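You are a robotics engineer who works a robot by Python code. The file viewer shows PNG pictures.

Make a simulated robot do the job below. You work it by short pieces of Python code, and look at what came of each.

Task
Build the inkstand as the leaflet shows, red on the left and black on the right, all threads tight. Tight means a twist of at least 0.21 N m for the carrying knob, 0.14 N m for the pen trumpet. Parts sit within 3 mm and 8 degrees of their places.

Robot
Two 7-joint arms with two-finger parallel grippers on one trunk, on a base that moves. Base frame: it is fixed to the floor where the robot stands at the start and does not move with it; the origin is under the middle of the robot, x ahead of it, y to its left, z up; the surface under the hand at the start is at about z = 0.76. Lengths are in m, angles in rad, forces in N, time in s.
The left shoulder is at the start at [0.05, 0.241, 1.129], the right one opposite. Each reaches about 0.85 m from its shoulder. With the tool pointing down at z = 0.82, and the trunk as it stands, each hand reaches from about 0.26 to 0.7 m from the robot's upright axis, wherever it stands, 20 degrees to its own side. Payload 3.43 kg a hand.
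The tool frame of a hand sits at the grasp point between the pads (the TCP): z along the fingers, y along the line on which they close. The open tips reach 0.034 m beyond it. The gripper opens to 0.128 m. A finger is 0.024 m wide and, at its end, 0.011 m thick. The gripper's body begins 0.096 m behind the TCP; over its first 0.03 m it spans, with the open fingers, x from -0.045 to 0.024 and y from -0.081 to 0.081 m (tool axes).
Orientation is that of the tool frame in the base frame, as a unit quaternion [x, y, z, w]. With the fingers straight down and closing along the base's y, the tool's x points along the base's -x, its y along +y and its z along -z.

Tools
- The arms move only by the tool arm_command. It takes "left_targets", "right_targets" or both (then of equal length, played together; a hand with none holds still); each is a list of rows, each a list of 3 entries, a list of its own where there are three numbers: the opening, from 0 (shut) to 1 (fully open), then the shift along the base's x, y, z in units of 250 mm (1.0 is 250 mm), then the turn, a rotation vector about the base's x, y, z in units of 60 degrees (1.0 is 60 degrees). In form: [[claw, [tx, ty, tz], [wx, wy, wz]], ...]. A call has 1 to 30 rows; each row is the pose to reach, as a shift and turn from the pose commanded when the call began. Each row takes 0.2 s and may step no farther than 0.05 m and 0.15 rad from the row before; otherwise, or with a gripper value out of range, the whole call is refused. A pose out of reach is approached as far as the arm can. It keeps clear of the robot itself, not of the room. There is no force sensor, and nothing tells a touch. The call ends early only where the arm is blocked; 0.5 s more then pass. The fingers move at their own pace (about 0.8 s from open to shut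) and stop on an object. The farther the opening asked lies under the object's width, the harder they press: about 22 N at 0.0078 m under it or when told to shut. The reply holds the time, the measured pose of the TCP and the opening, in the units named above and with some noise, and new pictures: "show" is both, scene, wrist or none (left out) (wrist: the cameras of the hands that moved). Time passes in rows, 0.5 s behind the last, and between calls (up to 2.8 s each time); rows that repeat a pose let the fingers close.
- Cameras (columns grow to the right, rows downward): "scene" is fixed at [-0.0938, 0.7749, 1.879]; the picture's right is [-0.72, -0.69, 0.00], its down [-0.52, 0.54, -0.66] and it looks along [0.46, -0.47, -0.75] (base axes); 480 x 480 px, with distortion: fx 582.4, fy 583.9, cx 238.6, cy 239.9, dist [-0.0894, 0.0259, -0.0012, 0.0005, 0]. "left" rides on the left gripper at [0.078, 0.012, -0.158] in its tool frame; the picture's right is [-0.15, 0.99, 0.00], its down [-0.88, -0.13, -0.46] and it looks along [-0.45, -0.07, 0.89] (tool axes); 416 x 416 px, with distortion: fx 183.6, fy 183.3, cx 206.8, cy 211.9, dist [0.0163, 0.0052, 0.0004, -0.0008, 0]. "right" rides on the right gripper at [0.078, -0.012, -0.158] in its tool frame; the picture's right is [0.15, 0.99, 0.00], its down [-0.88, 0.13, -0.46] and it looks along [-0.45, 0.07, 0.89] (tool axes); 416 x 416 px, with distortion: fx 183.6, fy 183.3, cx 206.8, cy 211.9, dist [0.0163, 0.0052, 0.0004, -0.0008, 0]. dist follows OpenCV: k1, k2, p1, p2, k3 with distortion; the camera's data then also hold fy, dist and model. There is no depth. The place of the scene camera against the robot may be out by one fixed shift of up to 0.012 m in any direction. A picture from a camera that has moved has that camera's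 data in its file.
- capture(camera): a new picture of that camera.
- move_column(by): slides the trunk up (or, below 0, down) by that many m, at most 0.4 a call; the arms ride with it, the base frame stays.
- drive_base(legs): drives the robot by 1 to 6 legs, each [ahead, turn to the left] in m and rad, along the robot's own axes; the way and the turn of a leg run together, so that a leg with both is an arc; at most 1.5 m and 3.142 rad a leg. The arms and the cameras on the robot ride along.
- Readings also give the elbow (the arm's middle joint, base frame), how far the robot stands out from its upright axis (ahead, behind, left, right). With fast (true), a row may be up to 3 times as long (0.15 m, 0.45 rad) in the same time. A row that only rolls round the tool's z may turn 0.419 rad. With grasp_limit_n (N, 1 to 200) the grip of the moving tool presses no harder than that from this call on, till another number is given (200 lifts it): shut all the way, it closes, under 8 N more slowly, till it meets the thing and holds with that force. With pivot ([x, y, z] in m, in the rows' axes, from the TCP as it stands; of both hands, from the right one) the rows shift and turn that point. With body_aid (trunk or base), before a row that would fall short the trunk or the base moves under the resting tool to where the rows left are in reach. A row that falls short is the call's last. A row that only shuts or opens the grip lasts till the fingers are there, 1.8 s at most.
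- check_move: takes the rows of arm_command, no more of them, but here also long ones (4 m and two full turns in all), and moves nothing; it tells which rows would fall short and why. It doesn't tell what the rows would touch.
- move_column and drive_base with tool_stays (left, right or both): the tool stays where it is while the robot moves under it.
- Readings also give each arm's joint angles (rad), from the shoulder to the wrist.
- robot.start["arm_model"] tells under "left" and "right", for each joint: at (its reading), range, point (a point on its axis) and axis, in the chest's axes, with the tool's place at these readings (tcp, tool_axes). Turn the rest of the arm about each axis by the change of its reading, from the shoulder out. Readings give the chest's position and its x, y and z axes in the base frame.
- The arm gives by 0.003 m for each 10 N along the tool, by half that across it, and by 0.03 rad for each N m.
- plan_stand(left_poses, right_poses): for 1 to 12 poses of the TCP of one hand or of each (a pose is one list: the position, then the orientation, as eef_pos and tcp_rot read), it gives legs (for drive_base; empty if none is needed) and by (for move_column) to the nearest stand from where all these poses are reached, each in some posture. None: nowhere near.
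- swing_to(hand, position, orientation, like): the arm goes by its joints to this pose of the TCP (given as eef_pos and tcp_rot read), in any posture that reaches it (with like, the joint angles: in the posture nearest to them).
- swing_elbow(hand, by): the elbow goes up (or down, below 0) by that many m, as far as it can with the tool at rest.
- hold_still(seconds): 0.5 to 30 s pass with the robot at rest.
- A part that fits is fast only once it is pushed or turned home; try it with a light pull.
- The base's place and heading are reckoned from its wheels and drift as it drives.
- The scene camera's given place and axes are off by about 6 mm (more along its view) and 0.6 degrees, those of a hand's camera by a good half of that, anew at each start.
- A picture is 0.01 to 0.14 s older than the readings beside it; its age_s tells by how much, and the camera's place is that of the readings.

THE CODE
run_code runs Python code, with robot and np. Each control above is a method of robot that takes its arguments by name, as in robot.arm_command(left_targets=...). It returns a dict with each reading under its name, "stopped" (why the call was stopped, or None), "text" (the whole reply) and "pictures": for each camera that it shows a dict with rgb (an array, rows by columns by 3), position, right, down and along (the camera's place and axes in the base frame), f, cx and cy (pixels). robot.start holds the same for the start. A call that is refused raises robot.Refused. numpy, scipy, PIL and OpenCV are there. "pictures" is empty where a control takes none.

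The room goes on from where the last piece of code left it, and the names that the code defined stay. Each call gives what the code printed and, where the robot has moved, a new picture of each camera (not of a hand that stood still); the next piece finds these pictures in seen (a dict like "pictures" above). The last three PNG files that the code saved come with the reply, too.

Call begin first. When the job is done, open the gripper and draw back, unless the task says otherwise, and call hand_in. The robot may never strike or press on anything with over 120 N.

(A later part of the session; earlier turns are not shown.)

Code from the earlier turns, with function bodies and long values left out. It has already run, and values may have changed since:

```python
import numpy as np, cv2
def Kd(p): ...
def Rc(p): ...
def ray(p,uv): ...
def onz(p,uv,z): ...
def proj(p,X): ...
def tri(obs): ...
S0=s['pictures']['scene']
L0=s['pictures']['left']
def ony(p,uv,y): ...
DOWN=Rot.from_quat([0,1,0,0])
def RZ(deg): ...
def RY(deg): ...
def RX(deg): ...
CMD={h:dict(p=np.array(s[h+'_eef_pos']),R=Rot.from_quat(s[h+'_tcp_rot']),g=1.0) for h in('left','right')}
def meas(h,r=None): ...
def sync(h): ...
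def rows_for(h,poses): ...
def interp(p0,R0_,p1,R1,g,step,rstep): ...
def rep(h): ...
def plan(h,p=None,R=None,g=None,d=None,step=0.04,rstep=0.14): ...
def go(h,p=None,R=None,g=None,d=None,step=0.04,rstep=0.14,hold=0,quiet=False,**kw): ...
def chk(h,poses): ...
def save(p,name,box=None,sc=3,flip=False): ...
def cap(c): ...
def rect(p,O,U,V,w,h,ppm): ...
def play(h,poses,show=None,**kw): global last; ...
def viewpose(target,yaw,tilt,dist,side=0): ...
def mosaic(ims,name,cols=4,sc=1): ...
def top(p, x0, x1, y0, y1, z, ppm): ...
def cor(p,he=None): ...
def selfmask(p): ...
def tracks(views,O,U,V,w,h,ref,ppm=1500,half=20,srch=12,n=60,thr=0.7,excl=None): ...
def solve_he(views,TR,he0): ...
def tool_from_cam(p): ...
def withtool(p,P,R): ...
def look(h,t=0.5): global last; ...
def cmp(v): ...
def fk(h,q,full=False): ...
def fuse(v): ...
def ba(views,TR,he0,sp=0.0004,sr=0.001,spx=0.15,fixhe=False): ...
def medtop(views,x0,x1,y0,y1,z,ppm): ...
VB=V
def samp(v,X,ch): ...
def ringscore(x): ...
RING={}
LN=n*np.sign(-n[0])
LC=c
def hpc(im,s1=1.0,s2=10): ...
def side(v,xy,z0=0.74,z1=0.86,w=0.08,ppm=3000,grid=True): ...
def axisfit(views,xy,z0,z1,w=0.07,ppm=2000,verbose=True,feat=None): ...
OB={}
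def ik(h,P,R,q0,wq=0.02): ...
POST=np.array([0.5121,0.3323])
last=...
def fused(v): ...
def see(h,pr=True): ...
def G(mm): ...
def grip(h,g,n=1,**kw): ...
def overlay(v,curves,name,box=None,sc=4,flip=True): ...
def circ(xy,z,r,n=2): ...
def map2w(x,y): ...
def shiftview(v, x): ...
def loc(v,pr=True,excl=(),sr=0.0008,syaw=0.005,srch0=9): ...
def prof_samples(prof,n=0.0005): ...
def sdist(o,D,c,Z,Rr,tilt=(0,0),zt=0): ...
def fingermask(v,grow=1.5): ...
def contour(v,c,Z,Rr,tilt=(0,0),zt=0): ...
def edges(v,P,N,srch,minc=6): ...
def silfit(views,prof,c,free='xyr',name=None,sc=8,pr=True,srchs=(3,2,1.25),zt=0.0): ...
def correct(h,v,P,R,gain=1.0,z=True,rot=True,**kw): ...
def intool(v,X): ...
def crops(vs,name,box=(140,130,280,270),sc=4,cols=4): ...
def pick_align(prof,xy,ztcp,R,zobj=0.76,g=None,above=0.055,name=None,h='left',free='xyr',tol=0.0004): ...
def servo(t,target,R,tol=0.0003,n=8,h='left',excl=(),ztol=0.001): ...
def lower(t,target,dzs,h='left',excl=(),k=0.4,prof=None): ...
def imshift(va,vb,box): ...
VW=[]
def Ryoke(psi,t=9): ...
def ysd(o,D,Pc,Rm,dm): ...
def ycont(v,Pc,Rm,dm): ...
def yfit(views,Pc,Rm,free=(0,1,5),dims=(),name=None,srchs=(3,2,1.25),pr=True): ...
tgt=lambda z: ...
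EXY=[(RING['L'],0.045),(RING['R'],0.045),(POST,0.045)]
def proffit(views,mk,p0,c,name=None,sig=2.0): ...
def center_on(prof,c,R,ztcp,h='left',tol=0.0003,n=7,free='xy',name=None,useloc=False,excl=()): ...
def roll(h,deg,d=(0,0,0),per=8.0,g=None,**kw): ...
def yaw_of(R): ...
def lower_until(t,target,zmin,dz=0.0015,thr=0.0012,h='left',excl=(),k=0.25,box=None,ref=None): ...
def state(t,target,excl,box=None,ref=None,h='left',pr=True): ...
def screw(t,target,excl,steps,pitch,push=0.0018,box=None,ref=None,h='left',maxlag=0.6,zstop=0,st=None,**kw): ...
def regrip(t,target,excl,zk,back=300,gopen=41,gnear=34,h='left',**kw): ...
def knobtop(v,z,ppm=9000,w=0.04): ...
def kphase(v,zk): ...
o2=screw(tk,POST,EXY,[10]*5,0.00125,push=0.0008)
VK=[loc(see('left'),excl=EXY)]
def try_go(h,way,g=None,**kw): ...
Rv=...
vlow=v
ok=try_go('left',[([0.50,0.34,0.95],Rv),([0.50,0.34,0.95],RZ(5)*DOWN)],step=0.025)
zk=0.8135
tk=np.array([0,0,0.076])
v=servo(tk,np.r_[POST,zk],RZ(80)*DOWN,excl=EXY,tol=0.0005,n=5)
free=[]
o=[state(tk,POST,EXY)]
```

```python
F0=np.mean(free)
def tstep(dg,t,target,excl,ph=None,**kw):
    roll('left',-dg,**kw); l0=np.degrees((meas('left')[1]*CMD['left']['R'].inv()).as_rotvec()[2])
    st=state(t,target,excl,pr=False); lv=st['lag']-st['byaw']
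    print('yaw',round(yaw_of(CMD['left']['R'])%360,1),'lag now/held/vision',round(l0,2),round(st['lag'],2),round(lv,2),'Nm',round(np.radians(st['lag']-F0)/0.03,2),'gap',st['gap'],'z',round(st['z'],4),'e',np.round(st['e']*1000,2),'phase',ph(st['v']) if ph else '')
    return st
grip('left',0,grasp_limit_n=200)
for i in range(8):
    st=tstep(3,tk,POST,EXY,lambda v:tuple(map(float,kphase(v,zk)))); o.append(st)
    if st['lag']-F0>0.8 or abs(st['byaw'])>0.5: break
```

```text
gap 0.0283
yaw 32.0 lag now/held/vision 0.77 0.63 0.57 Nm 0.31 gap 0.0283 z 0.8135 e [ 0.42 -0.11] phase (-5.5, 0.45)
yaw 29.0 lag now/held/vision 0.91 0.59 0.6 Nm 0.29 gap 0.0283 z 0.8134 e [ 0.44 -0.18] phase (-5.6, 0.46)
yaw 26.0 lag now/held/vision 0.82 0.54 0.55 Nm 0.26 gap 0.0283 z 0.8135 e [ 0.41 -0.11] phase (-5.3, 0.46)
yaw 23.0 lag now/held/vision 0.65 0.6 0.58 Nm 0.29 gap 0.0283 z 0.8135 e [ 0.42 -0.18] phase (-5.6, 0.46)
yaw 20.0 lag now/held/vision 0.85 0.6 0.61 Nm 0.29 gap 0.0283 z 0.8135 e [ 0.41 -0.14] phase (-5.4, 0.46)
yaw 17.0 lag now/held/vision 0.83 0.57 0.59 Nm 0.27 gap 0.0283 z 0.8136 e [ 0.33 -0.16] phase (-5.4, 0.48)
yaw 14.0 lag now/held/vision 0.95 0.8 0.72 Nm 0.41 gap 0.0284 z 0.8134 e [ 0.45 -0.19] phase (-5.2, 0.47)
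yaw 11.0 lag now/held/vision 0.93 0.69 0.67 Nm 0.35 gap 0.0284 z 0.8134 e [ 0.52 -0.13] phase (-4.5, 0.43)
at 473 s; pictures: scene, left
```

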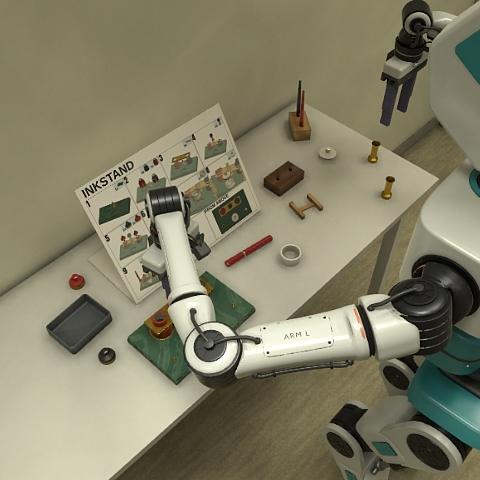

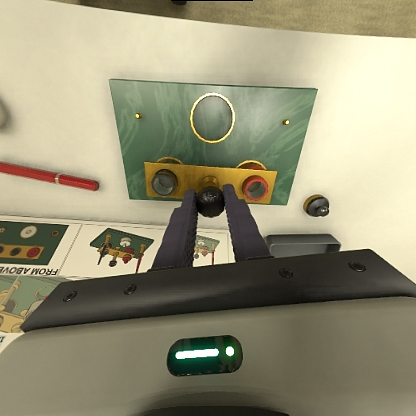

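```python
for i in range(7):
    st=tstep(3,tk,POST,EXY,lambda v:tuple(map(float,kphase(v,zk)))); o.append(st)
    if st['lag']-F0>0.9 or abs(st['byaw'])>0.5 or st['gap']>0.0289: break
```

```text
yaw 8.0 lag now/held/vision 0.83 0.75 0.71 Nm 0.38 gap 0.0284 z 0.8135 e [ 0.55 -0.15] phase (-4.3, 0.41)
yaw 5.0 lag now/held/vision 1.07 0.76 0.75 Nm 0.38 gap 0.0284 z 0.8135 e [ 0.57 -0.16] phase (-4.1, 0.4)
yaw 2.0 lag now/held/vision 0.86 0.71 0.65 Nm 0.35 gap 0.0284 z 0.8135 e [ 0.66 -0.18] phase (-4.5, 0.38)
yaw 359.0 lag now/held/vision 1.34 0.85 0.77 Nm 0.44 gap 0.0286 z 0.8135 e [ 0.88 -0.21] phase (-3.1, 0.38)
yaw 356.0 lag now/held/vision 0.91 0.72 0.7 Nm 0.36 gap 0.0288 z 0.8135 e [ 0.25 -0.19] phase (-1.3, 0.42)
yaw 353.0 lag now/held/vision 0.69 0.66 0.65 Nm 0.33 gap 0.0289 z 0.8132 e [ 0.04 -0.17] phase (1.6, 0.35)
yaw 350.0 lag now/held/vision 0.71 0.53 0.56 Nm 0.25 gap 0.0291 z 0.8134 e [ 0.15 -0.12] phase (5.2, 0.34)
at 479 s; pictures: scene, left
```

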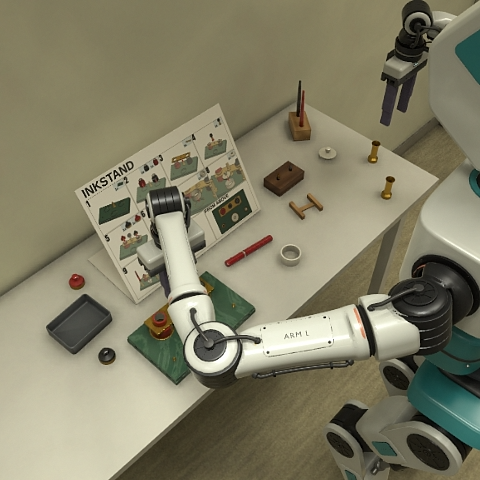

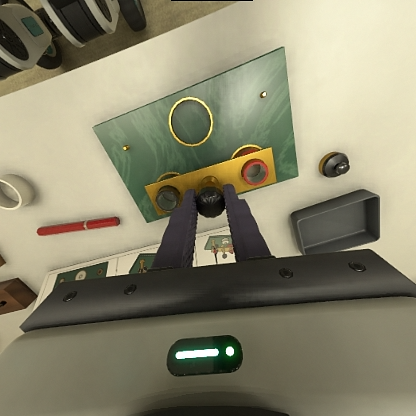

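```python
grip('left',G(46))
go('left',d=[0,0,0.065],step=0.015,quiet=True)
VD=[]
for P,R in [([0.55,0.45,0.95],RZ(15)*RY(-10)*DOWN),([0.58,0.52,0.87],RZ(10)*RY(-25)*DOWN),([0.66,0.54,0.89],RZ(0)*RY(-40)*DOWN),([0.64,0.60,0.89],RZ(-5)*RY(-40)*DOWN)]:
    if not try_go('left',[(P,R)],g=1): break
    VD.append(see('left'))
mosaic([v['rgb'][:280][::-1,::-1] for v in VD],'a.png',cols=2,sc=2.2)
```

```text
gap 0.0462
left fused [0.5516 0.4495 0.9506] err [ 1.6 -0.5  0.6] [-0.1   0.24  0.04] gap 0.1279 q [1.358, 1.025, -1.124, 1.333, -1.829, 1.651, -2.63]
left fused [0.5819 0.5195 0.871 ] err [ 1.9 -0.5  1. ] [-0.12  0.3   0.04] gap 0.1279 q [1.127, 1.143, -1.124, 1.29, -1.88, 1.145, -2.833]
left hand would fall short: row 2, 3 (row 2: joint 7 at its end (1 is at the shoulder); short by 0.007 m and 0.035 rad; another posture of the arm reaches the last pose; with body_aid the robot looks for a place from which the rows are in reach)
at 485 s; pictures: scene, left, a.png
```

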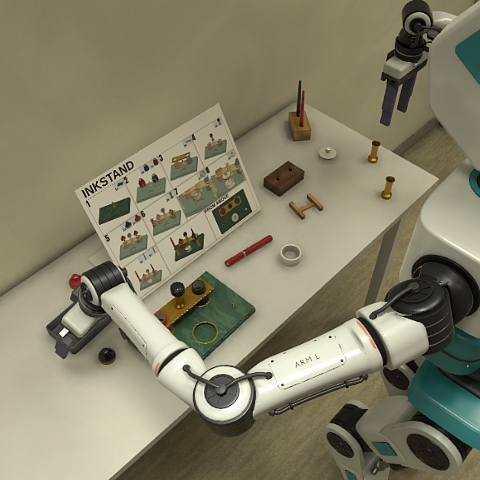

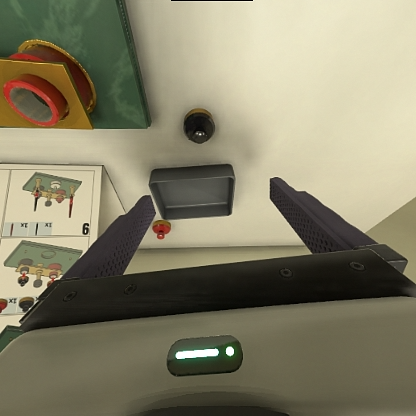

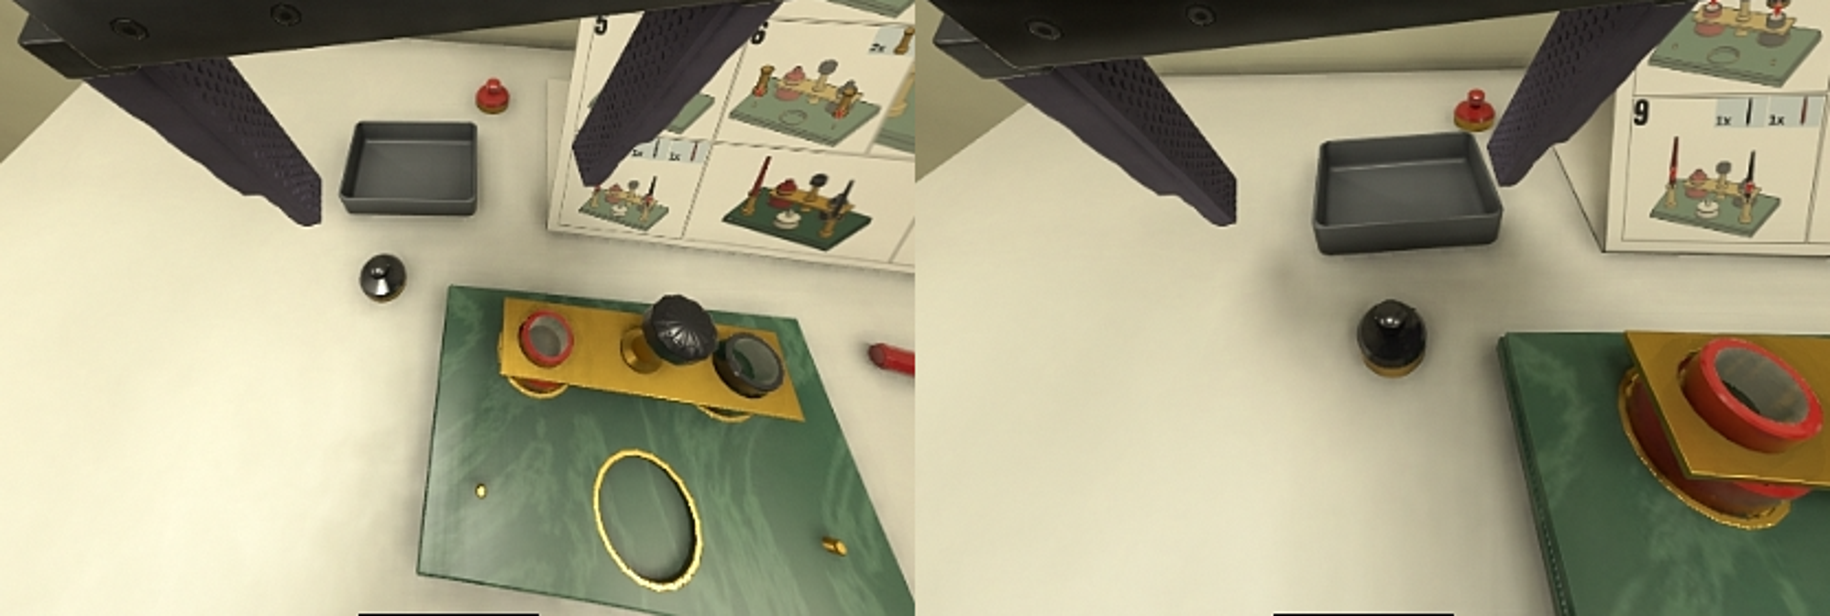

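```python
VD[0]=loc(VD[0],excl=EXY)
mk=lambda p:[(0,p[0]),(p[1],p[0]),(p[2],p[3]),(p[2]+0.5,4.5),(p[4]-1,4.5),(p[4],p[5]),(p[6],p[5]),(p[6]+2,3)]
cB,LID=proffit([VB[i] for i in(0,5,6,8,9,11,13,14)]+VD+[vlow],mk,[18,9,17,6,21,7,28],np.r_[OB['blid'],0.76],sig=3)
print(LID)
r0=tri([(VD[0],(415-493/2.2,279-100/2.2)),(VD[1],(415-(1475-915)/2.2,279-113/2.2)),(S0,(76.5,282.5))]); print(r0)
xr=silfit(VD+[VW[1]],LID,np.r_[r0[0][:2],0.76],'xy','b.png'); cRl=xr[:3]
mosaic([side(u,cB,0.75,0.80,0.05,10000)[0] for u in(vlow,VD[1],VB[9])],'a.png',cols=3)
f=lambda v,x,y,z,o=0:onz(v,(415-(x-o)/2.2,279-y/2.2),z)
print('leaf BL',f(VD[0],548,229,0.76),f(VD[1],1603,251,0.76,915))
pl=lambda v,uv:(lambda d:v['position']+d*((LC-v['position'])@LN)/(d@LN))(ray(v,uv)[0])
print('leaf edge',pl(VD[0],(415-577/2.2,279-20/2.2)),'foot back',f(VD[0],547,82,0.76))
for a,b in(((356,122),(1320,143)),((476,122),(1476,133)),((341,199),(1314,224)),((476,200),(1502,210))):
    print('tray',tri([(VD[0],(415-a[0]/2.2,279-a[1]/2.2)),(VD[1],(415-(b[0]-915)/2.2,279-b[1]/2.2))])[0])
```

```text
loc n 104 res px 0.08 shift mm [0.88 0.19 0.8 ] deg [-0.01  0.02 -0.06] tool [0.5524 0.4497 0.9514]
c [0.5556 0.513  0.76  ] p [18.5  8.3 12.9 16.5 21.5  7.1 29.3] res 0.20978292711800253
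[(np.float64(0.0), np.float64(18.5)), (np.float64(8.3), np.float64(18.5)), (np.float64(12.9), np.float64(16.5)), (np.float64(13.4), np.float64(4.5)), (np.float64(20.5), np.float64(4.5)), (np.float64(21.5), np.float64(7.1)), (np.float64(29.3), np.float64(7.1)), (np.float64(31.3), np.float64(3.0))]
(array([0.7691, 0.4361, 0.7612]), [array([0.2, 1. ]), array([ 1.6, -1. ]), array([ 1.6, -0.7])])
fit c [0.7646 0.4368 0.76  ] dr mm 0.0 tilt deg [0. 0.] res 0.5 n 141
leaf BL [0.6147 0.3772 0.76  ] [0.6134 0.3773 0.76  ]
leaf edge [0.699  0.3804 0.9173] foot back [0.8011 0.3749 0.76  ]
tray [0.6973 0.5679 0.7878]
tray [0.7028 0.4476 0.7921]
tray [0.6089 0.5574 0.7924]
tray [0.6203 0.4425 0.791 ]
at 485 s; pictures: a.png
```

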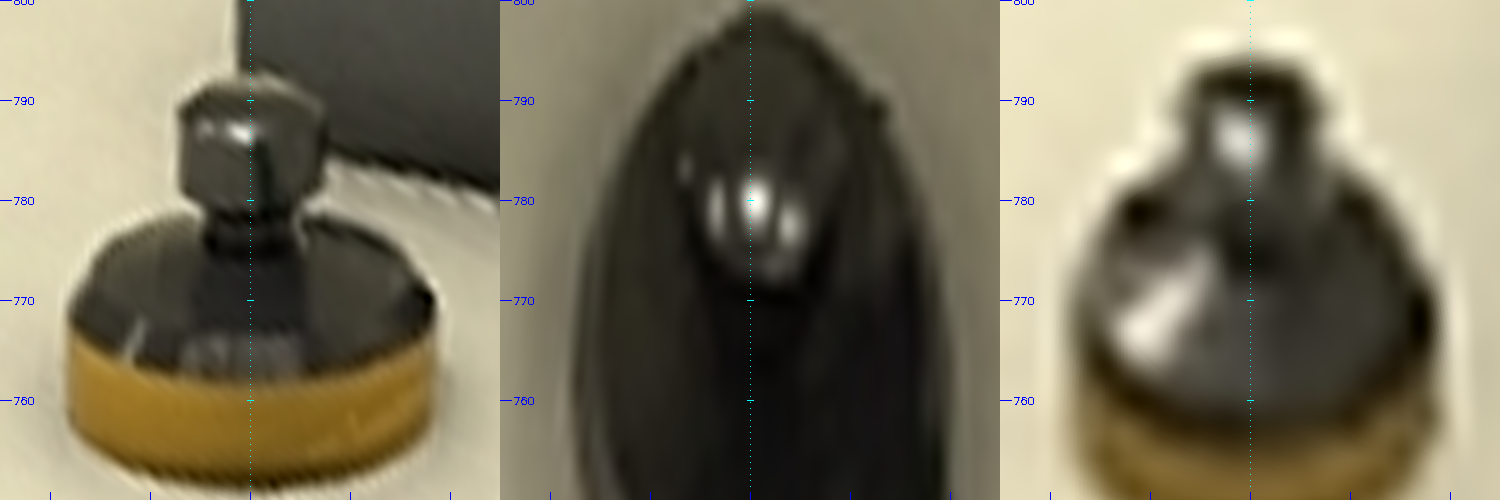

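```python
LID=[(0,18.5),(8.3,18.5),(12.5,16.5),(17,5),(20,5),(21.5,7.2),(29,7.2),(32,3)]
RL=RZ(90)*DOWN
go('left',[0.55,0.52,0.93],RZ(30)*DOWN,g=G(34),quiet=True)
go('left',np.r_[cB[:2],0.87],RL,quiet=True)
v,x=center_on(LID,cB,RL,0.87,n=2,tol=0.001)
go('left',d=[0,0,-0.05],step=0.012,quiet=True)
v,x=center_on(LID,x[:3],RL,0.8125,name='a.png',tol=0.0004,n=5)
print(intool(v,x[:3])*1000)
```

```text
centre e mm [1.91 1.03 0.7 ] rot [-0.37 -0.04  0.01]
  centre e mm [0.12 0.96 1.12] rot [-0.34 -0.08 -0.06]
  centre e mm [0.7  0.73 7.39] rot [ 0.07  0.04 -0.03]
  centre e mm [ 0.98 -0.12  1.47] rot [ 0.12 -0.04 -0.  ]
  centre e mm [-0.14 -0.04  1.19] rot [ 0.12 -0.    0.02]
[ 0.0721 -0.1411 53.685 ]
at 494 s; pictures: scene, left, a.png
```

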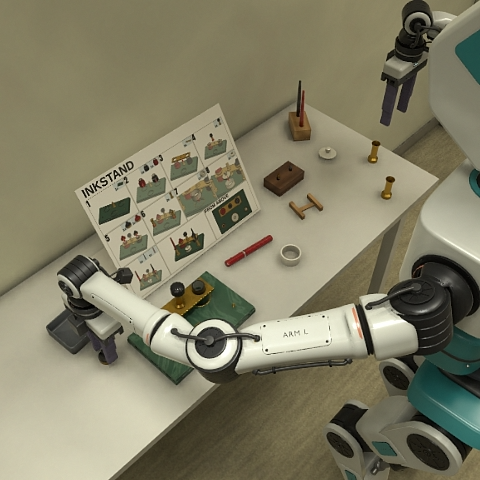

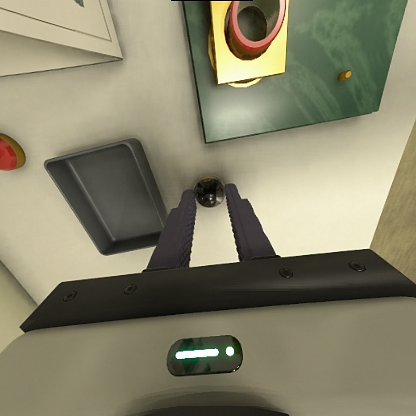

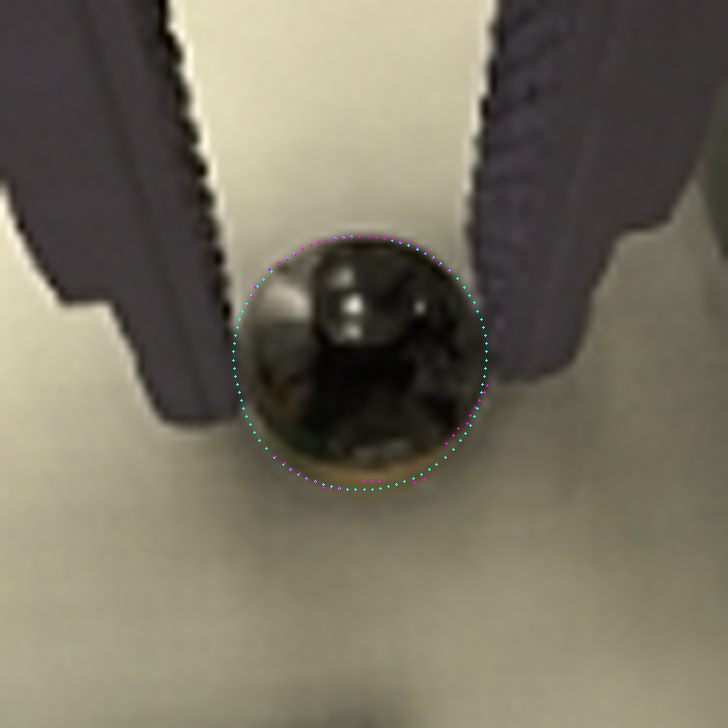

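```python
go('left',d=[0,0,-0.0012],quiet=True)
grip('left',G(20)); grip('left',0)
v=see('left'); x=silfit([v],LID,x[:3],'xy'); t0=intool(v,x[:3]); print('in tool',t0*1000)
go('left',d=[0,0,0.02],step=0.008,quiet=True); go('left',d=[0,0,0.12],step=0.025,quiet=True)
v2=see('left'); P,R=v2['tool']; x=silfit([v2],LID,P+R.apply(t0),'xy','a.png'); t1=intool(v2,x[:3]); print('in tool',t1*1000)
crops([v,v2],'b.png',box=(180,160,240,220),sc=10)
```

```text
gap 0.0198
gap 0.0137
left fused [0.5545 0.5125 0.8127] err [1.3 0.3 1.3] [-0.15 -0.06 -0.  ] gap 0.0137 q [1.196, 0.836, -1.121, 0.768, -1.862, 1.504, -1.686]
fit c [0.5548 0.5153 0.76  ] dr mm 0.0 tilt deg [0. 0.] res 0.13 n 30
in tool [-2.6568 -0.2624 52.7448]
left fused [0.5541 0.5132 0.9521] err [0.9 1.  0.7] [-0.17 -0.03 -0.06] gap 0.0137 q [1.452, 0.873, -1.115, 0.834, -1.88, 1.784, -1.662]
fit c [0.5537 0.5131 0.8994] dr mm 0.0 tilt deg [0. 0.] res 0.12 n 42
in tool [ 0.1633  0.4024 52.7401]
at 499 s; pictures: scene, left, a.png, b.png
```

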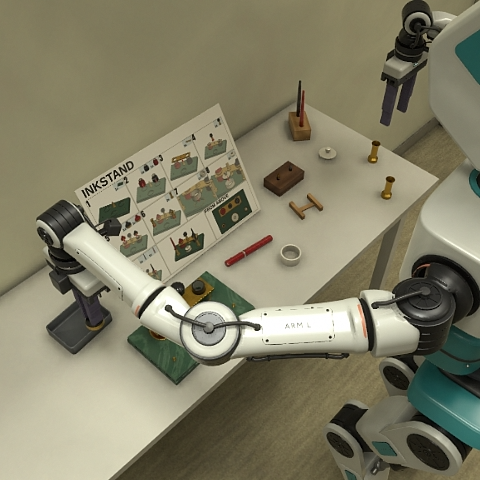

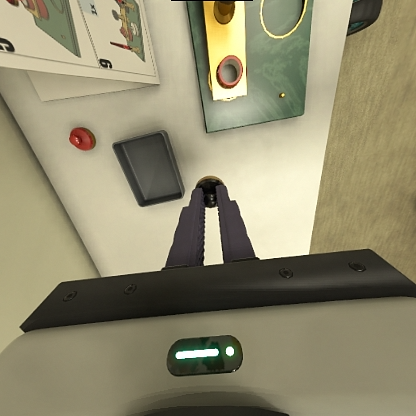

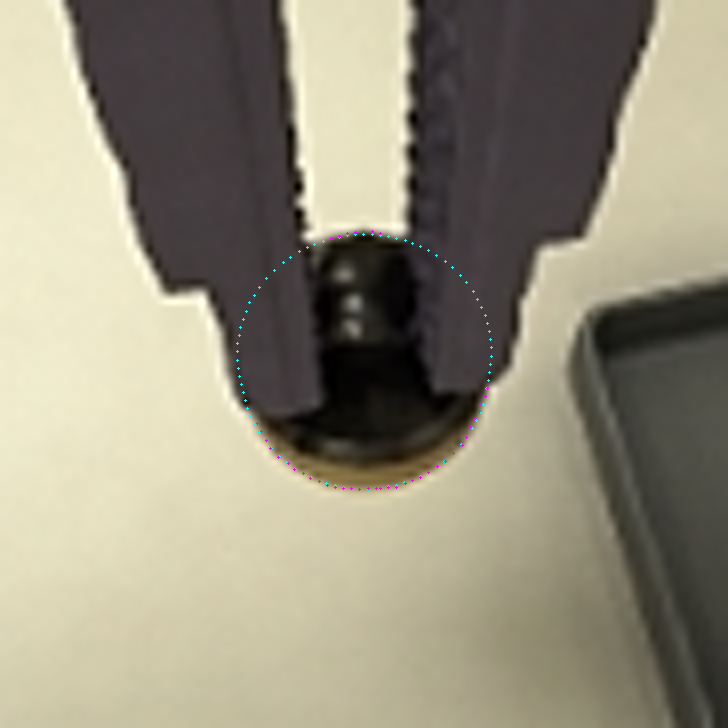

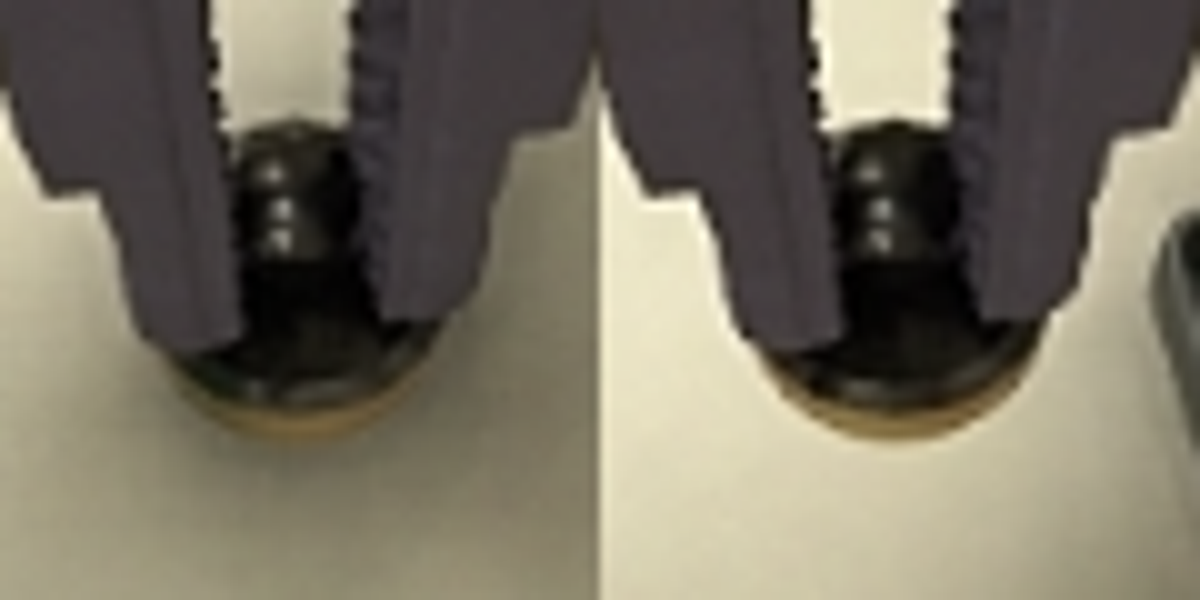

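```python
tl=np.array([0.00015,0.0003,0.0527])
NECK=[(0,15),(12,15),(13.2,14)]
NK={}
for k in 'LR':
    x=silfit(VK[:2]+[o[0]['v'],o[-1]['v'],o2[0]['v'],o2[-1]['v']],NECK,np.r_[RING[k][:2],0.8128],'xyr',name=k+'.png'); NK[k]=x[:2]; print((x[:2]-RING[k][:2])*1000)
try_go('left',[([0.46,0.42,0.96],RL),([0.47,0.274,0.96],RL),(np.r_[NK['R'],0.93],RL),(np.r_[NK['R'],0.895],RL)],step=0.025)
v=servo(tl,np.r_[NK['R'],0.829],RL,excl=EXY,tol=0.00035)
```

```text
Traceback (most recent call last):
  File "code73", line 6, in <module>
    x=silfit(VK[:2]+[o[0]['v'],o[-1]['v'],o2[0]['v'],o2[-1]['v']],NECK,np.r_[RING[k][:2],0.8128],'xyr',name=k+'.png'); NK[k]=x[:2]; print((x[:2]-RING[k][:2])*1000)
  File "code30", line 40, in silfit
    E=[edges(v,*contour(v,x[:3],Z,Rr+x[3],x[4:],zt),sr_) for v in views]; D=[ray(v,e) for v,e in zip(views,E)]
                                                                             ~~~^^^^^
  File "code2", line 10, in ray
    x=cv2.undistortPoints(np.array(uv,float).reshape(-1,1,2),K,d).reshape(-1,2)
      ~~~~~~~~~~~~~~~~~~~^^^^^^^^^^^^^^^^^^^^^^^^^^^^^^^^^^^^^^^^
cv2.error: OpenCV(4.12.0) /io/opencv/modules/calib3d/src/undistort.dispatch.cpp:347: error: (-215:Assertion failed) CV_IS_MAT(_src) && CV_IS_MAT(_dst) && (_src->rows == 1 || _src->cols == 1) && (_dst->rows == 1 || _dst->cols == 1) && _src->cols + _src->rows - 1 == _dst->rows + _dst->cols - 1 && (CV_MAT_TYPE(_src->type) == CV_32FC2 || CV_MAT_TYPE(_src->type) == CV_64FC2) && (CV_MAT_TYPE(_dst->type) == CV_32FC2 || CV_MAT_TYPE(_dst->type) == CV_64FC2) in function 'cvUndistortPointsInternal'
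at 499 s; pictures: none, as the robot has not moved
```

```python
_ray=ray
def ray(p,uv):
    if np.size(uv)==0: return np.zeros((0,3))
    return _ray(p,uv)
for k in 'LR':
    x=silfit(VK[:2]+[o[0]['v'],o[-1]['v'],o2[0]['v'],o2[-1]['v']],NECK,np.r_[RING[k][:2],0.8128],'xyr',name=k+'.png',sc=5); NK[k]=x[:2]; print((x[:2]-RING[k][:2])*1000)
try_go('left',[([0.46,0.42,0.96],RL),([0.47,0.274,0.96],RL),(np.r_[NK['R'],0.93],RL),(np.r_[NK['R'],0.895],RL)],step=0.025)
v=servo(tl,np.r_[NK['R'],0.829],RL,excl=EXY,tol=0.00035)
```

```text
fit c [0.5116 0.3906 0.8128] dr mm 0.96 tilt deg [0. 0.] res 0.38 n 334
[ 0.4378 -0.0554]
fit c [0.5116 0.2741 0.8128] dr mm 0.96 tilt deg [0. 0.] res 0.4 n 241
[-1.4653  0.0597]
  servo e mm [ 1.16 -0.72 14.04] rot [-0.21 -0.23  0.07]
  servo e mm [ 0.53 -0.5   0.98] rot [-0.15 -0.22  0.04]
  servo e mm [-0.17  0.35  0.98] rot [-0.15 -0.23  0.03]
  servo e mm [ 0.58 -0.51 -0.04] rot [-0.18 -0.26  0.03]
  servo e mm [ 0.05  0.17 -0.09] rot [-0.17 -0.22  0.05]
at 508 s; pictures: scene, left, L.png, R.png
```

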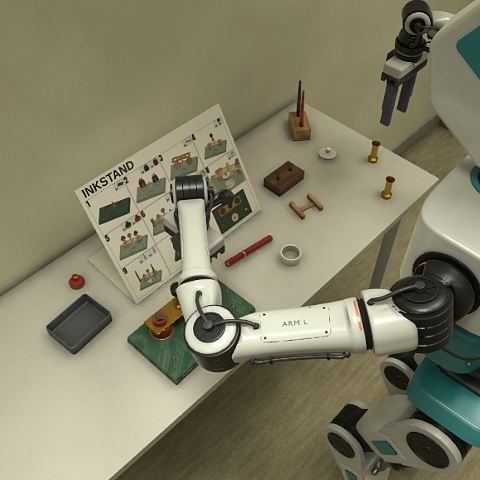

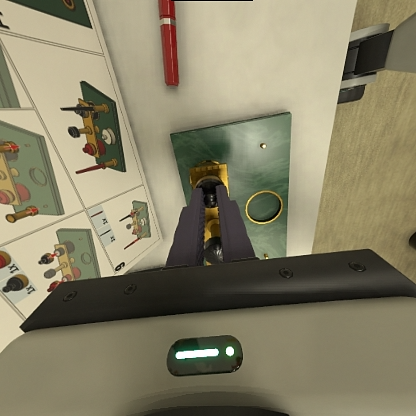

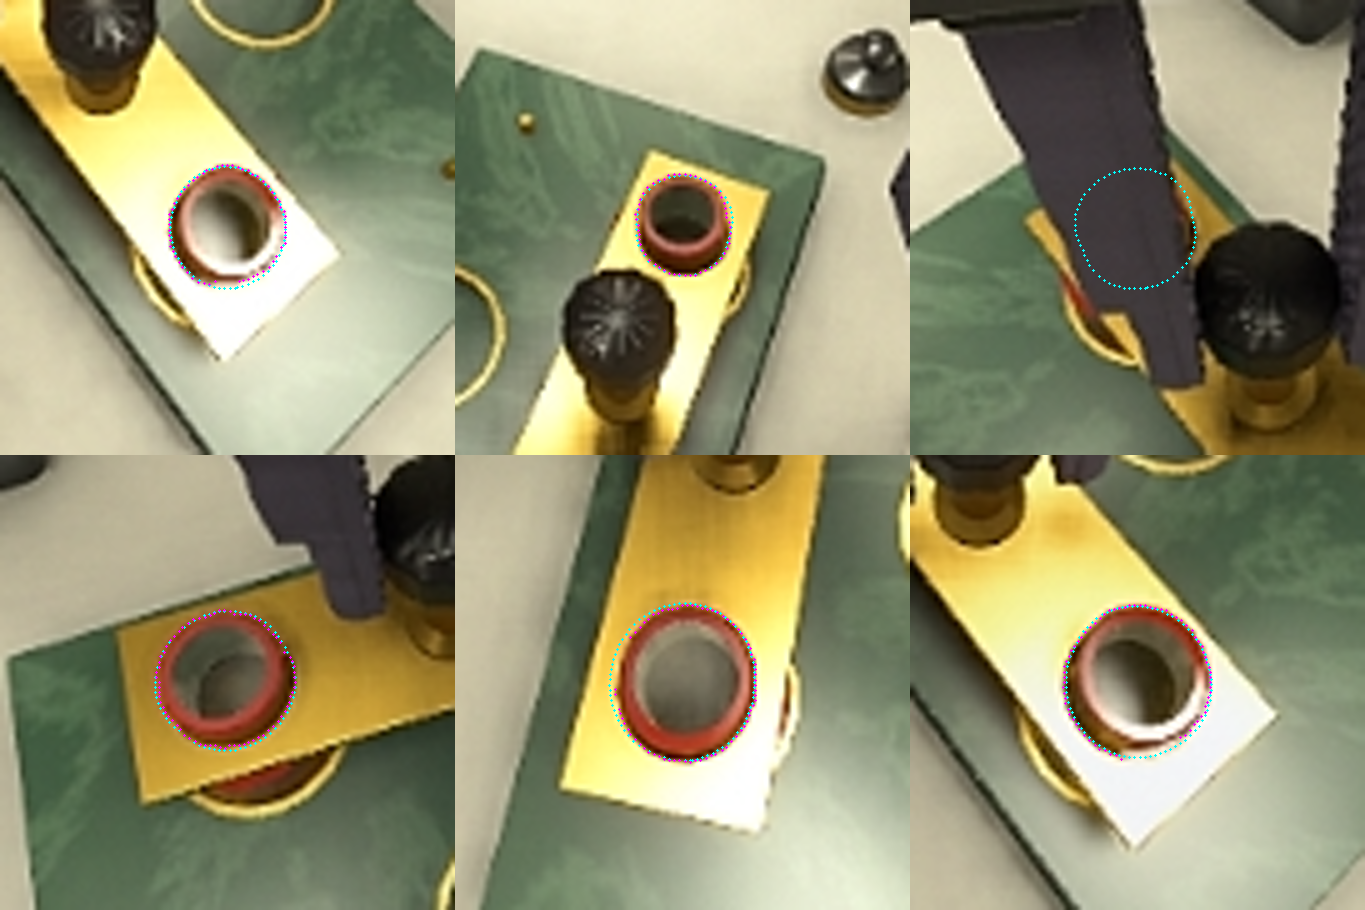

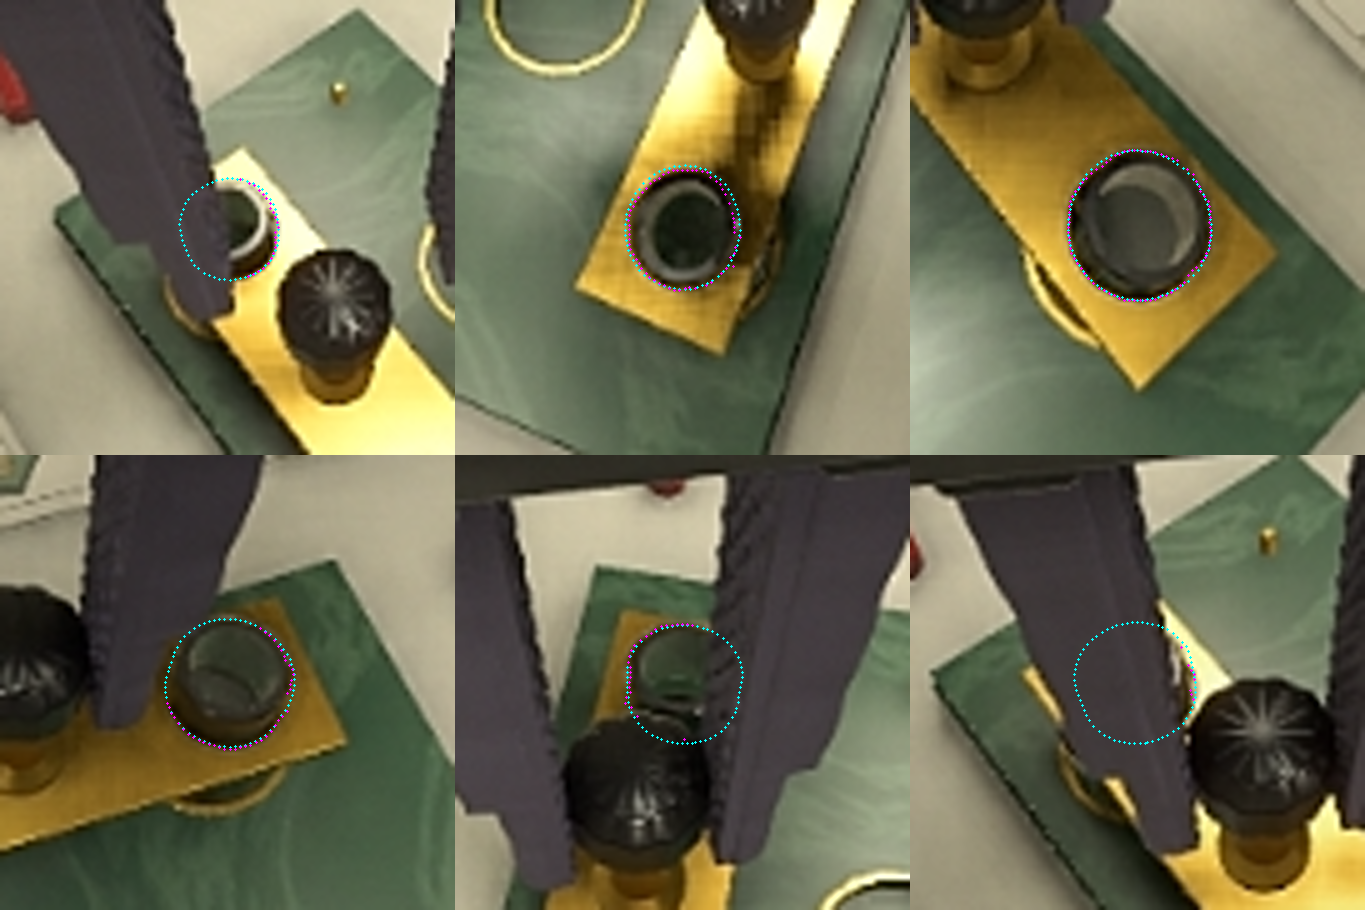

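```python
NK['R']=np.array([0.5123,0.2741]); NK['L']=np.array([0.5114,0.3906])
v=servo(tl,np.r_[NK['R'],0.8285],RL,excl=EXY,tol=0.00035,n=6)
LB=(202,182,216,197)
vs=lower_until(tl,NK['R'],0.8135,dz=0.0012,thr=0.0009,excl=EXY,box=LB)
crops([v]+vs[-2:],'a.png',box=(175,150,245,220),sc=8)
```

```text
servo e mm [-0.75  0.03  0.44] rot [-0.17 -0.23  0.03]
  servo e mm [-0.72  0.03  0.46] rot [-0.17 -0.22  0.03]
  servo e mm [ 0.32 -0.17  0.32] rot [-0.2  -0.26  0.04]
  servo e mm [ 0.29 -0.06  0.21] rot [-0.18 -0.24  0.04]
  z 0.8276 xy e [ 0.32 -0.08] tool-cmd [ 1.7 -0.6  0.9] [-0.13 -0.24  0.04] gap 0.0137 slip [-0.07  0.03  1.  ]
  z 0.8261 xy e [-0.02  0.22] tool-cmd [ 1.5 -0.3  0.6] [-0.16 -0.26  0.09] gap 0.0137 slip [-0.08  0.01  1.  ]
  z 0.825 xy e [-0.01  0.14] tool-cmd [ 1.5 -0.3  0.7] [-0.15 -0.22  0.05] gap 0.0137 slip [-0.07  0.02  1.  ]
  z 0.8238 xy e [-0.06  0.14] tool-cmd [ 1.4 -0.3  0.7] [-0.15 -0.25  0.05] gap 0.0137 slip [-0.07  0.02  1.  ]
  z 0.8221 xy e [-0.04  0.13] tool-cmd [ 1.4 -0.3  0.2] [-0.17 -0.23  0.04] gap 0.0137 slip [-0.06  0.02  0.99]
  z 0.821 xy e [-0.01  0.04] tool-cmd [ 1.5 -0.4  0.2] [-0.12 -0.19  0.04] gap 0.0137 slip [-0.08  0.02  1.  ]
  z 0.82 xy e [-0.04 -0.01] tool-cmd [ 1.4 -0.4  0.4] [-0.15 -0.24  0.02] gap 0.0137 slip [-0.07  0.02  0.99]
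  z 0.8184 xy e [-0.07  0.29] tool-cmd [ 1.4 -0.2  0. ] [-0.03 -0.28  0.03] gap 0.0137 slip [-0.07  0.03  0.99]
  z 0.8183 xy e [-0.    0.32] tool-cmd [ 1.4 -0.1  1.2] [-0.06 -0.25  0.03] gap 0.0137 slip [-0.06  0.02  0.99]
  z 0.8182 xy e [-0.04  0.32] tool-cmd [1.4 0.  2.3] [-0.06 -0.29  0.03] gap 0.0137 slip [-0.08  0.03  0.99]
contact
at 521 s; pictures: scene, left, a.png
```

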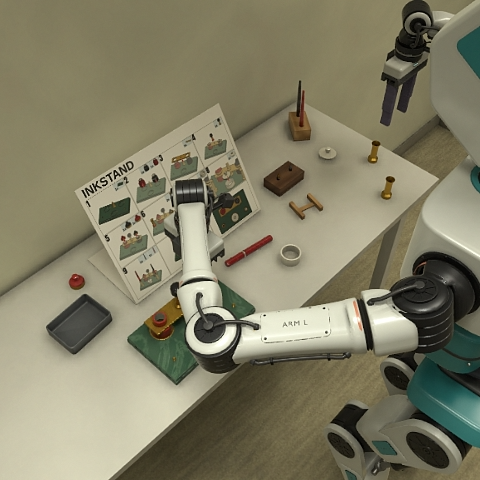

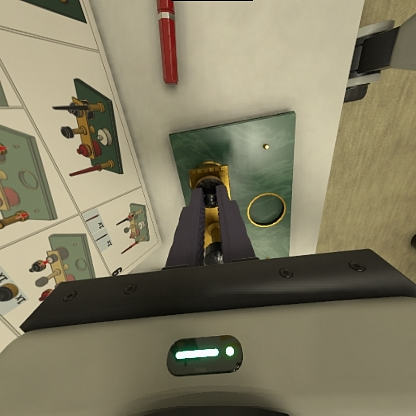

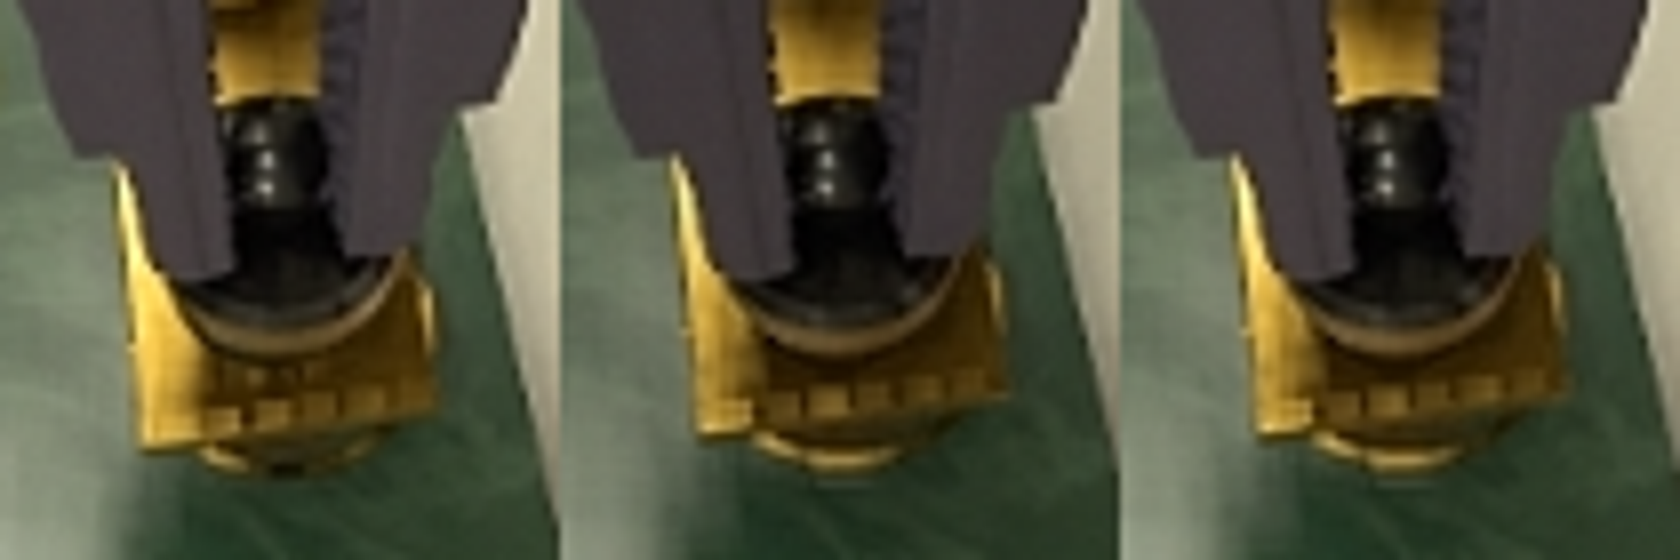

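```python
go('left',d=[0,0,0.0015],quiet=True)
grip('left',G(30))
go('left',d=[0,0,0.075],step=0.015,quiet=True)
v=loc(see('left'),excl=EXY); x=silfit([v],LID,np.r_[NK['R'],0.8183],'xy'); 
VF=[]
go('left',[0.42,0.15,0.98],RZ(90)*DOWN,g=1,quiet=True); roll('left',90,per=20)
for P,R in [([0.38,0.10,0.95],RZ(180)*RY(-15)*DOWN),([0.38,0.30,0.97],RZ(200)*RY(-15)*DOWN)]:
    if not try_go('left',[(P,R)]): break
    VF.append(see('left'))
mosaic([v['rgb'][:280] for v in VF],'a.png',cols=2,sc=2.2)
print(last['stands out'])
```

```text
gap 0.0295
left fused [0.512  0.2747 0.9452] err [1.1 0.1 0. ] [-0.36 -0.03 -0.  ] gap 0.0295 q [1.379, 0.805, -1.201, 1.552, -1.707, 1.792, -0.864]
loc n 53 res px 0.08 shift mm [-0.47  0.23  1.17] deg [0.   0.   0.11] tool [0.5116 0.2749 0.9463]
fit c [0.5124 0.2749 0.8183] dr mm 0.0 tilt deg [0. 0.] res 0.15 n 56
left fused [0.3804 0.1003 0.9516] err [0.4 0.3 1.6] [ 0.11 -0.42 -0.1 ] gap 0.1279 q [1.457, 0.508, -1.351, 1.78, -1.386, 1.826, 1.309]
left fused [0.3809 0.2997 0.9693] err [ 0.9 -0.3 -0.7] [ 0.31  0.06 -0.08] gap 0.1279 q [1.428, 1.086, -1.253, 1.854, -1.339, 1.887, 1.166]
[0.519, 0.28, 0.574, 0.577]
at 530 s; pictures: scene, left, a.png
```

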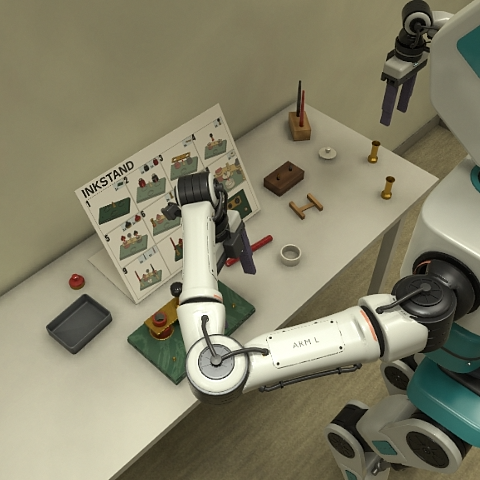

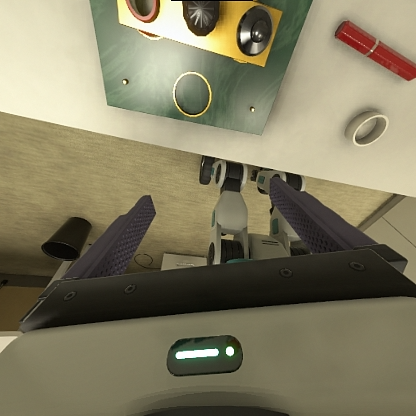

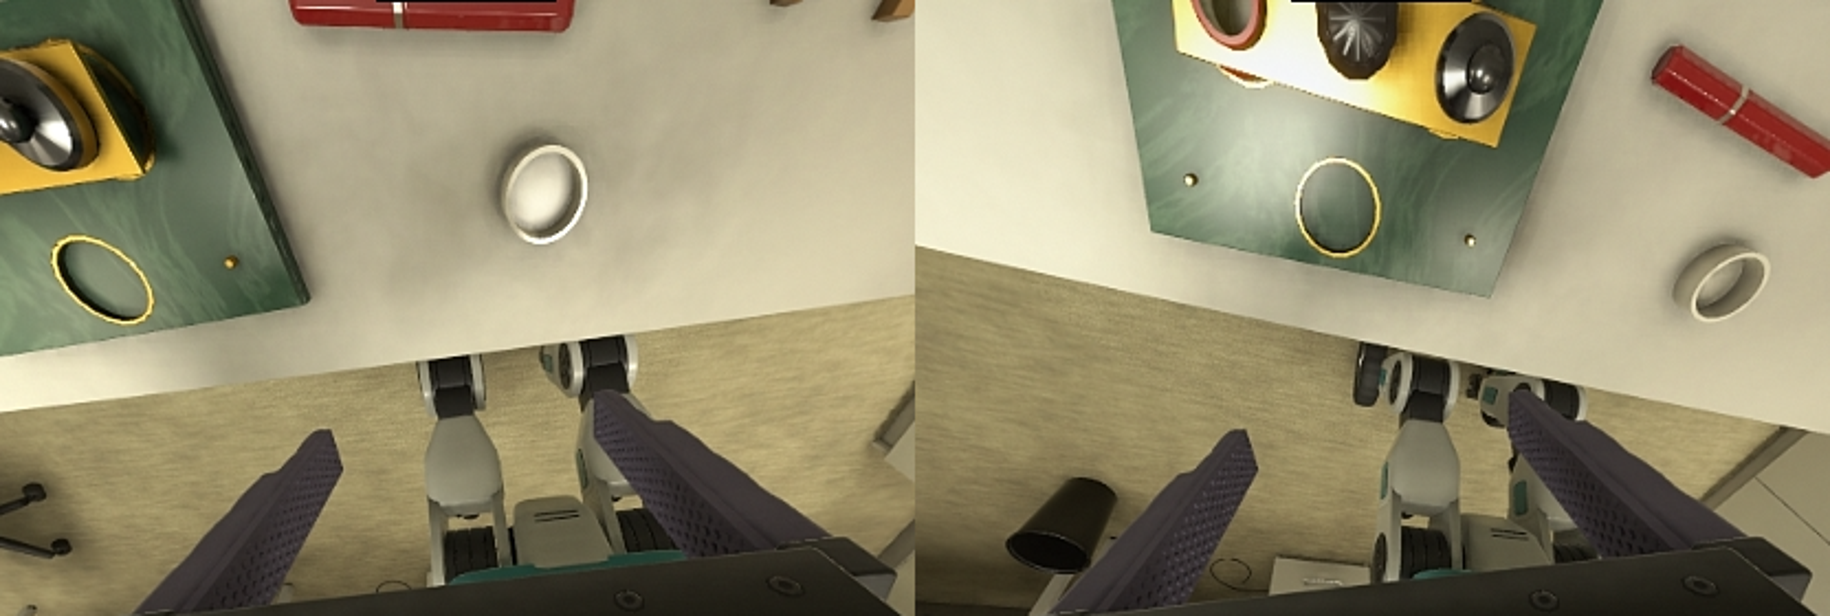

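```python
print('table legs',onz(L0,(415-965/3,415-765/3),0),onz(L0,(415-310/3,415-850/3),0))
print('knee',tri([(VF[0],(450/2.2,372/2.2)),(VF[1],((1425-915)/2.2,378/2.2))]))
print('hip',tri([(VF[0],(450/2.2,578/2.2)),(S0,(1040/2.5,940/2.5))]))
print('wall',onz(VD[1],(415-(1400-915)/2.2,279-72/2.2),0.76),onz(VD[1],(415-(1600-915)/2.2,279-70/2.2),0.76))
def hand_pts(P,R,g=0.03):
    L=[]
    for sg in(-1,1): L+=[[x,sg*(g/2+k*t),z] for x in(-.012,.012) for k in(0,1) for z,t in((0.034,.011),(0.007,.022),(-.04,.03),(-.096,.035))]
    L+=[[x,y,z] for x in np.linspace(-.047,.026,4) for y in np.linspace(-.087,.087,9) for z in(-.096,-.126,-.155)]
    L+=[[.05*np.cos(a),.05*np.sin(a),z] for a in np.linspace(0,6.28,12) for z in(-.16,-.2,-.24,-.28)]
    L+=[[.078+a,.012+b,-.158+c] for a in(-.03,.03) for b in(-.03,.03) for c in(-.035,.015)]
    return P+R.apply(L)
def leafclear(X):
    d1=X[:,1]-0.383; d2=(0.610+0.578*(X[:,2]-0.76)-X[:,0])*0.866; d3=X[:,2]-1.035; d4=-0.04-X[:,1]
    D=np.c_[d1,d2,d3,d4]; return np.where(D.max(1)>0,np.linalg.norm(np.clip(D,0,None),axis=1),D.max(1)).min()
for psi,t in((-30,35),(-35,35),(-40,35),(-35,40),(-40,40),(-45,40),(-30,45)):
    R=RZ(psi+180)*RY(t)*DOWN; P=np.r_[cRl[:2],0.785]-R.apply([-0.0055,0,0.028]); X=hand_pts(P,R)
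    q,e=ik('left',P-[0.12,0,0.02],R,np.array([1.2,1,-1.2,0.8,-1.8,1.2,0.]))
    print(psi,t,'leaf',round(leafclear(X),3),'xmax',round(X[:,0].max(),3),np.round(q,2),round(e,1))
```

```text
table legs [ 0.3891 -0.4291  0.    ] [0.4221 0.8841 0.    ]
knee (array([0.1399, 0.1317, 0.4249]), [array([0. , 0.1]), array([ 0. , -0.1])])
hip (array([0.0438, 0.136 , 0.8035]), [array([6.8, 4.2]), array([-9.5,  5.3])])
wall [0.8624 0.5023 0.76  ] [0.8507 0.2876 0.76  ]
-30 35 leaf 0.01 xmax 0.793 [ 0.99  0.93 -1.01  0.97 -1.5   0.94 -0.71] 0.0
-35 35 leaf 0.016 xmax 0.794 [ 1.    0.89 -0.97  0.88 -1.46  1.01 -0.87] 0.0
-40 35 leaf 0.022 xmax 0.795 [ 1.03  0.85 -0.94  0.77 -1.44  1.09 -1.03] 0.0
-35 40 leaf 0.023 xmax 0.794 [ 0.92  0.92 -0.9   0.91 -1.39  0.96 -0.94] 0.0
-40 40 leaf 0.023 xmax 0.795 [ 0.95  0.87 -0.86  0.79 -1.37  1.05 -1.1 ] 0.0
-45 40 leaf 0.023 xmax 0.795 [ 1.01  0.81 -0.84  0.63 -1.37  1.15 -1.26] 0.0
-30 45 leaf 0.023 xmax 0.792 [ 0.81  0.98 -0.86  1.03 -1.36  0.8  -0.87] 0.0
at 530 s; pictures: none, as the robot has not moved
```

```python
try_go('left',[([0.36,0.36,1.0],RZ(140)*DOWN)])
go('right',[0.38,-0.36,1.02],DOWN,quiet=True)
vpre=loc(see('left'),excl=EXY)
r=robot.drive_base(legs=[[0.12,0.0]]); last=r; print(r['text'])
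```

```text
left fused [0.361  0.3603 1.0008] err [1.  0.3 0.8] [-0.   -0.07 -0.04] gap 0.1279 q [1.422, 1.351, -1.121, 2.082, -1.447, 1.852, 0.042]
loc n 111 res px 0.06 shift mm [-0.12  0.21  0.72] deg [-0.01 -0.    0.03] tool [0.3609 0.3605 1.0015]
time: 534.9
left_eef_pos: [0.4816, 0.3611, 0.9998]
left_tcp_rot: [0.94, -0.342, 0.001, 0.0]
left_finger_gap: 0.1279
left_joint angles: [1.422, 1.351, -1.121, 2.082, -1.447, 1.852, 0.042]
left_elbow: [0.2563, 0.5412, 1.1491]
right_eef_pos: [0.5024, -0.3615, 1.0211]
right_tcp_rot: [0.0, 1.0, 0.001, 0.0]
right_finger_gap: 0.0659
right_joint angles: [1.717, 1.299, -1.393, 1.984, -1.401, 1.845, -2.429]
right_elbow: [0.2732, -0.5348, 1.1725]
trunk travel left (down, up): [-0.326, 0.075]
robot x, y, heading: [0.1185, -0.0009, -0.001]
stands out: [0.435, 0.28, 0.606, 0.599]
chest position: [0.1208, -0.0006, 1.1545]
chest axes: [[1.0, 0.0006, -0.0003], [-0.0006, 1.0, 0.0], [0.0003, 0.0, 1.0]]
at 535 s; pictures: scene, right, left
```

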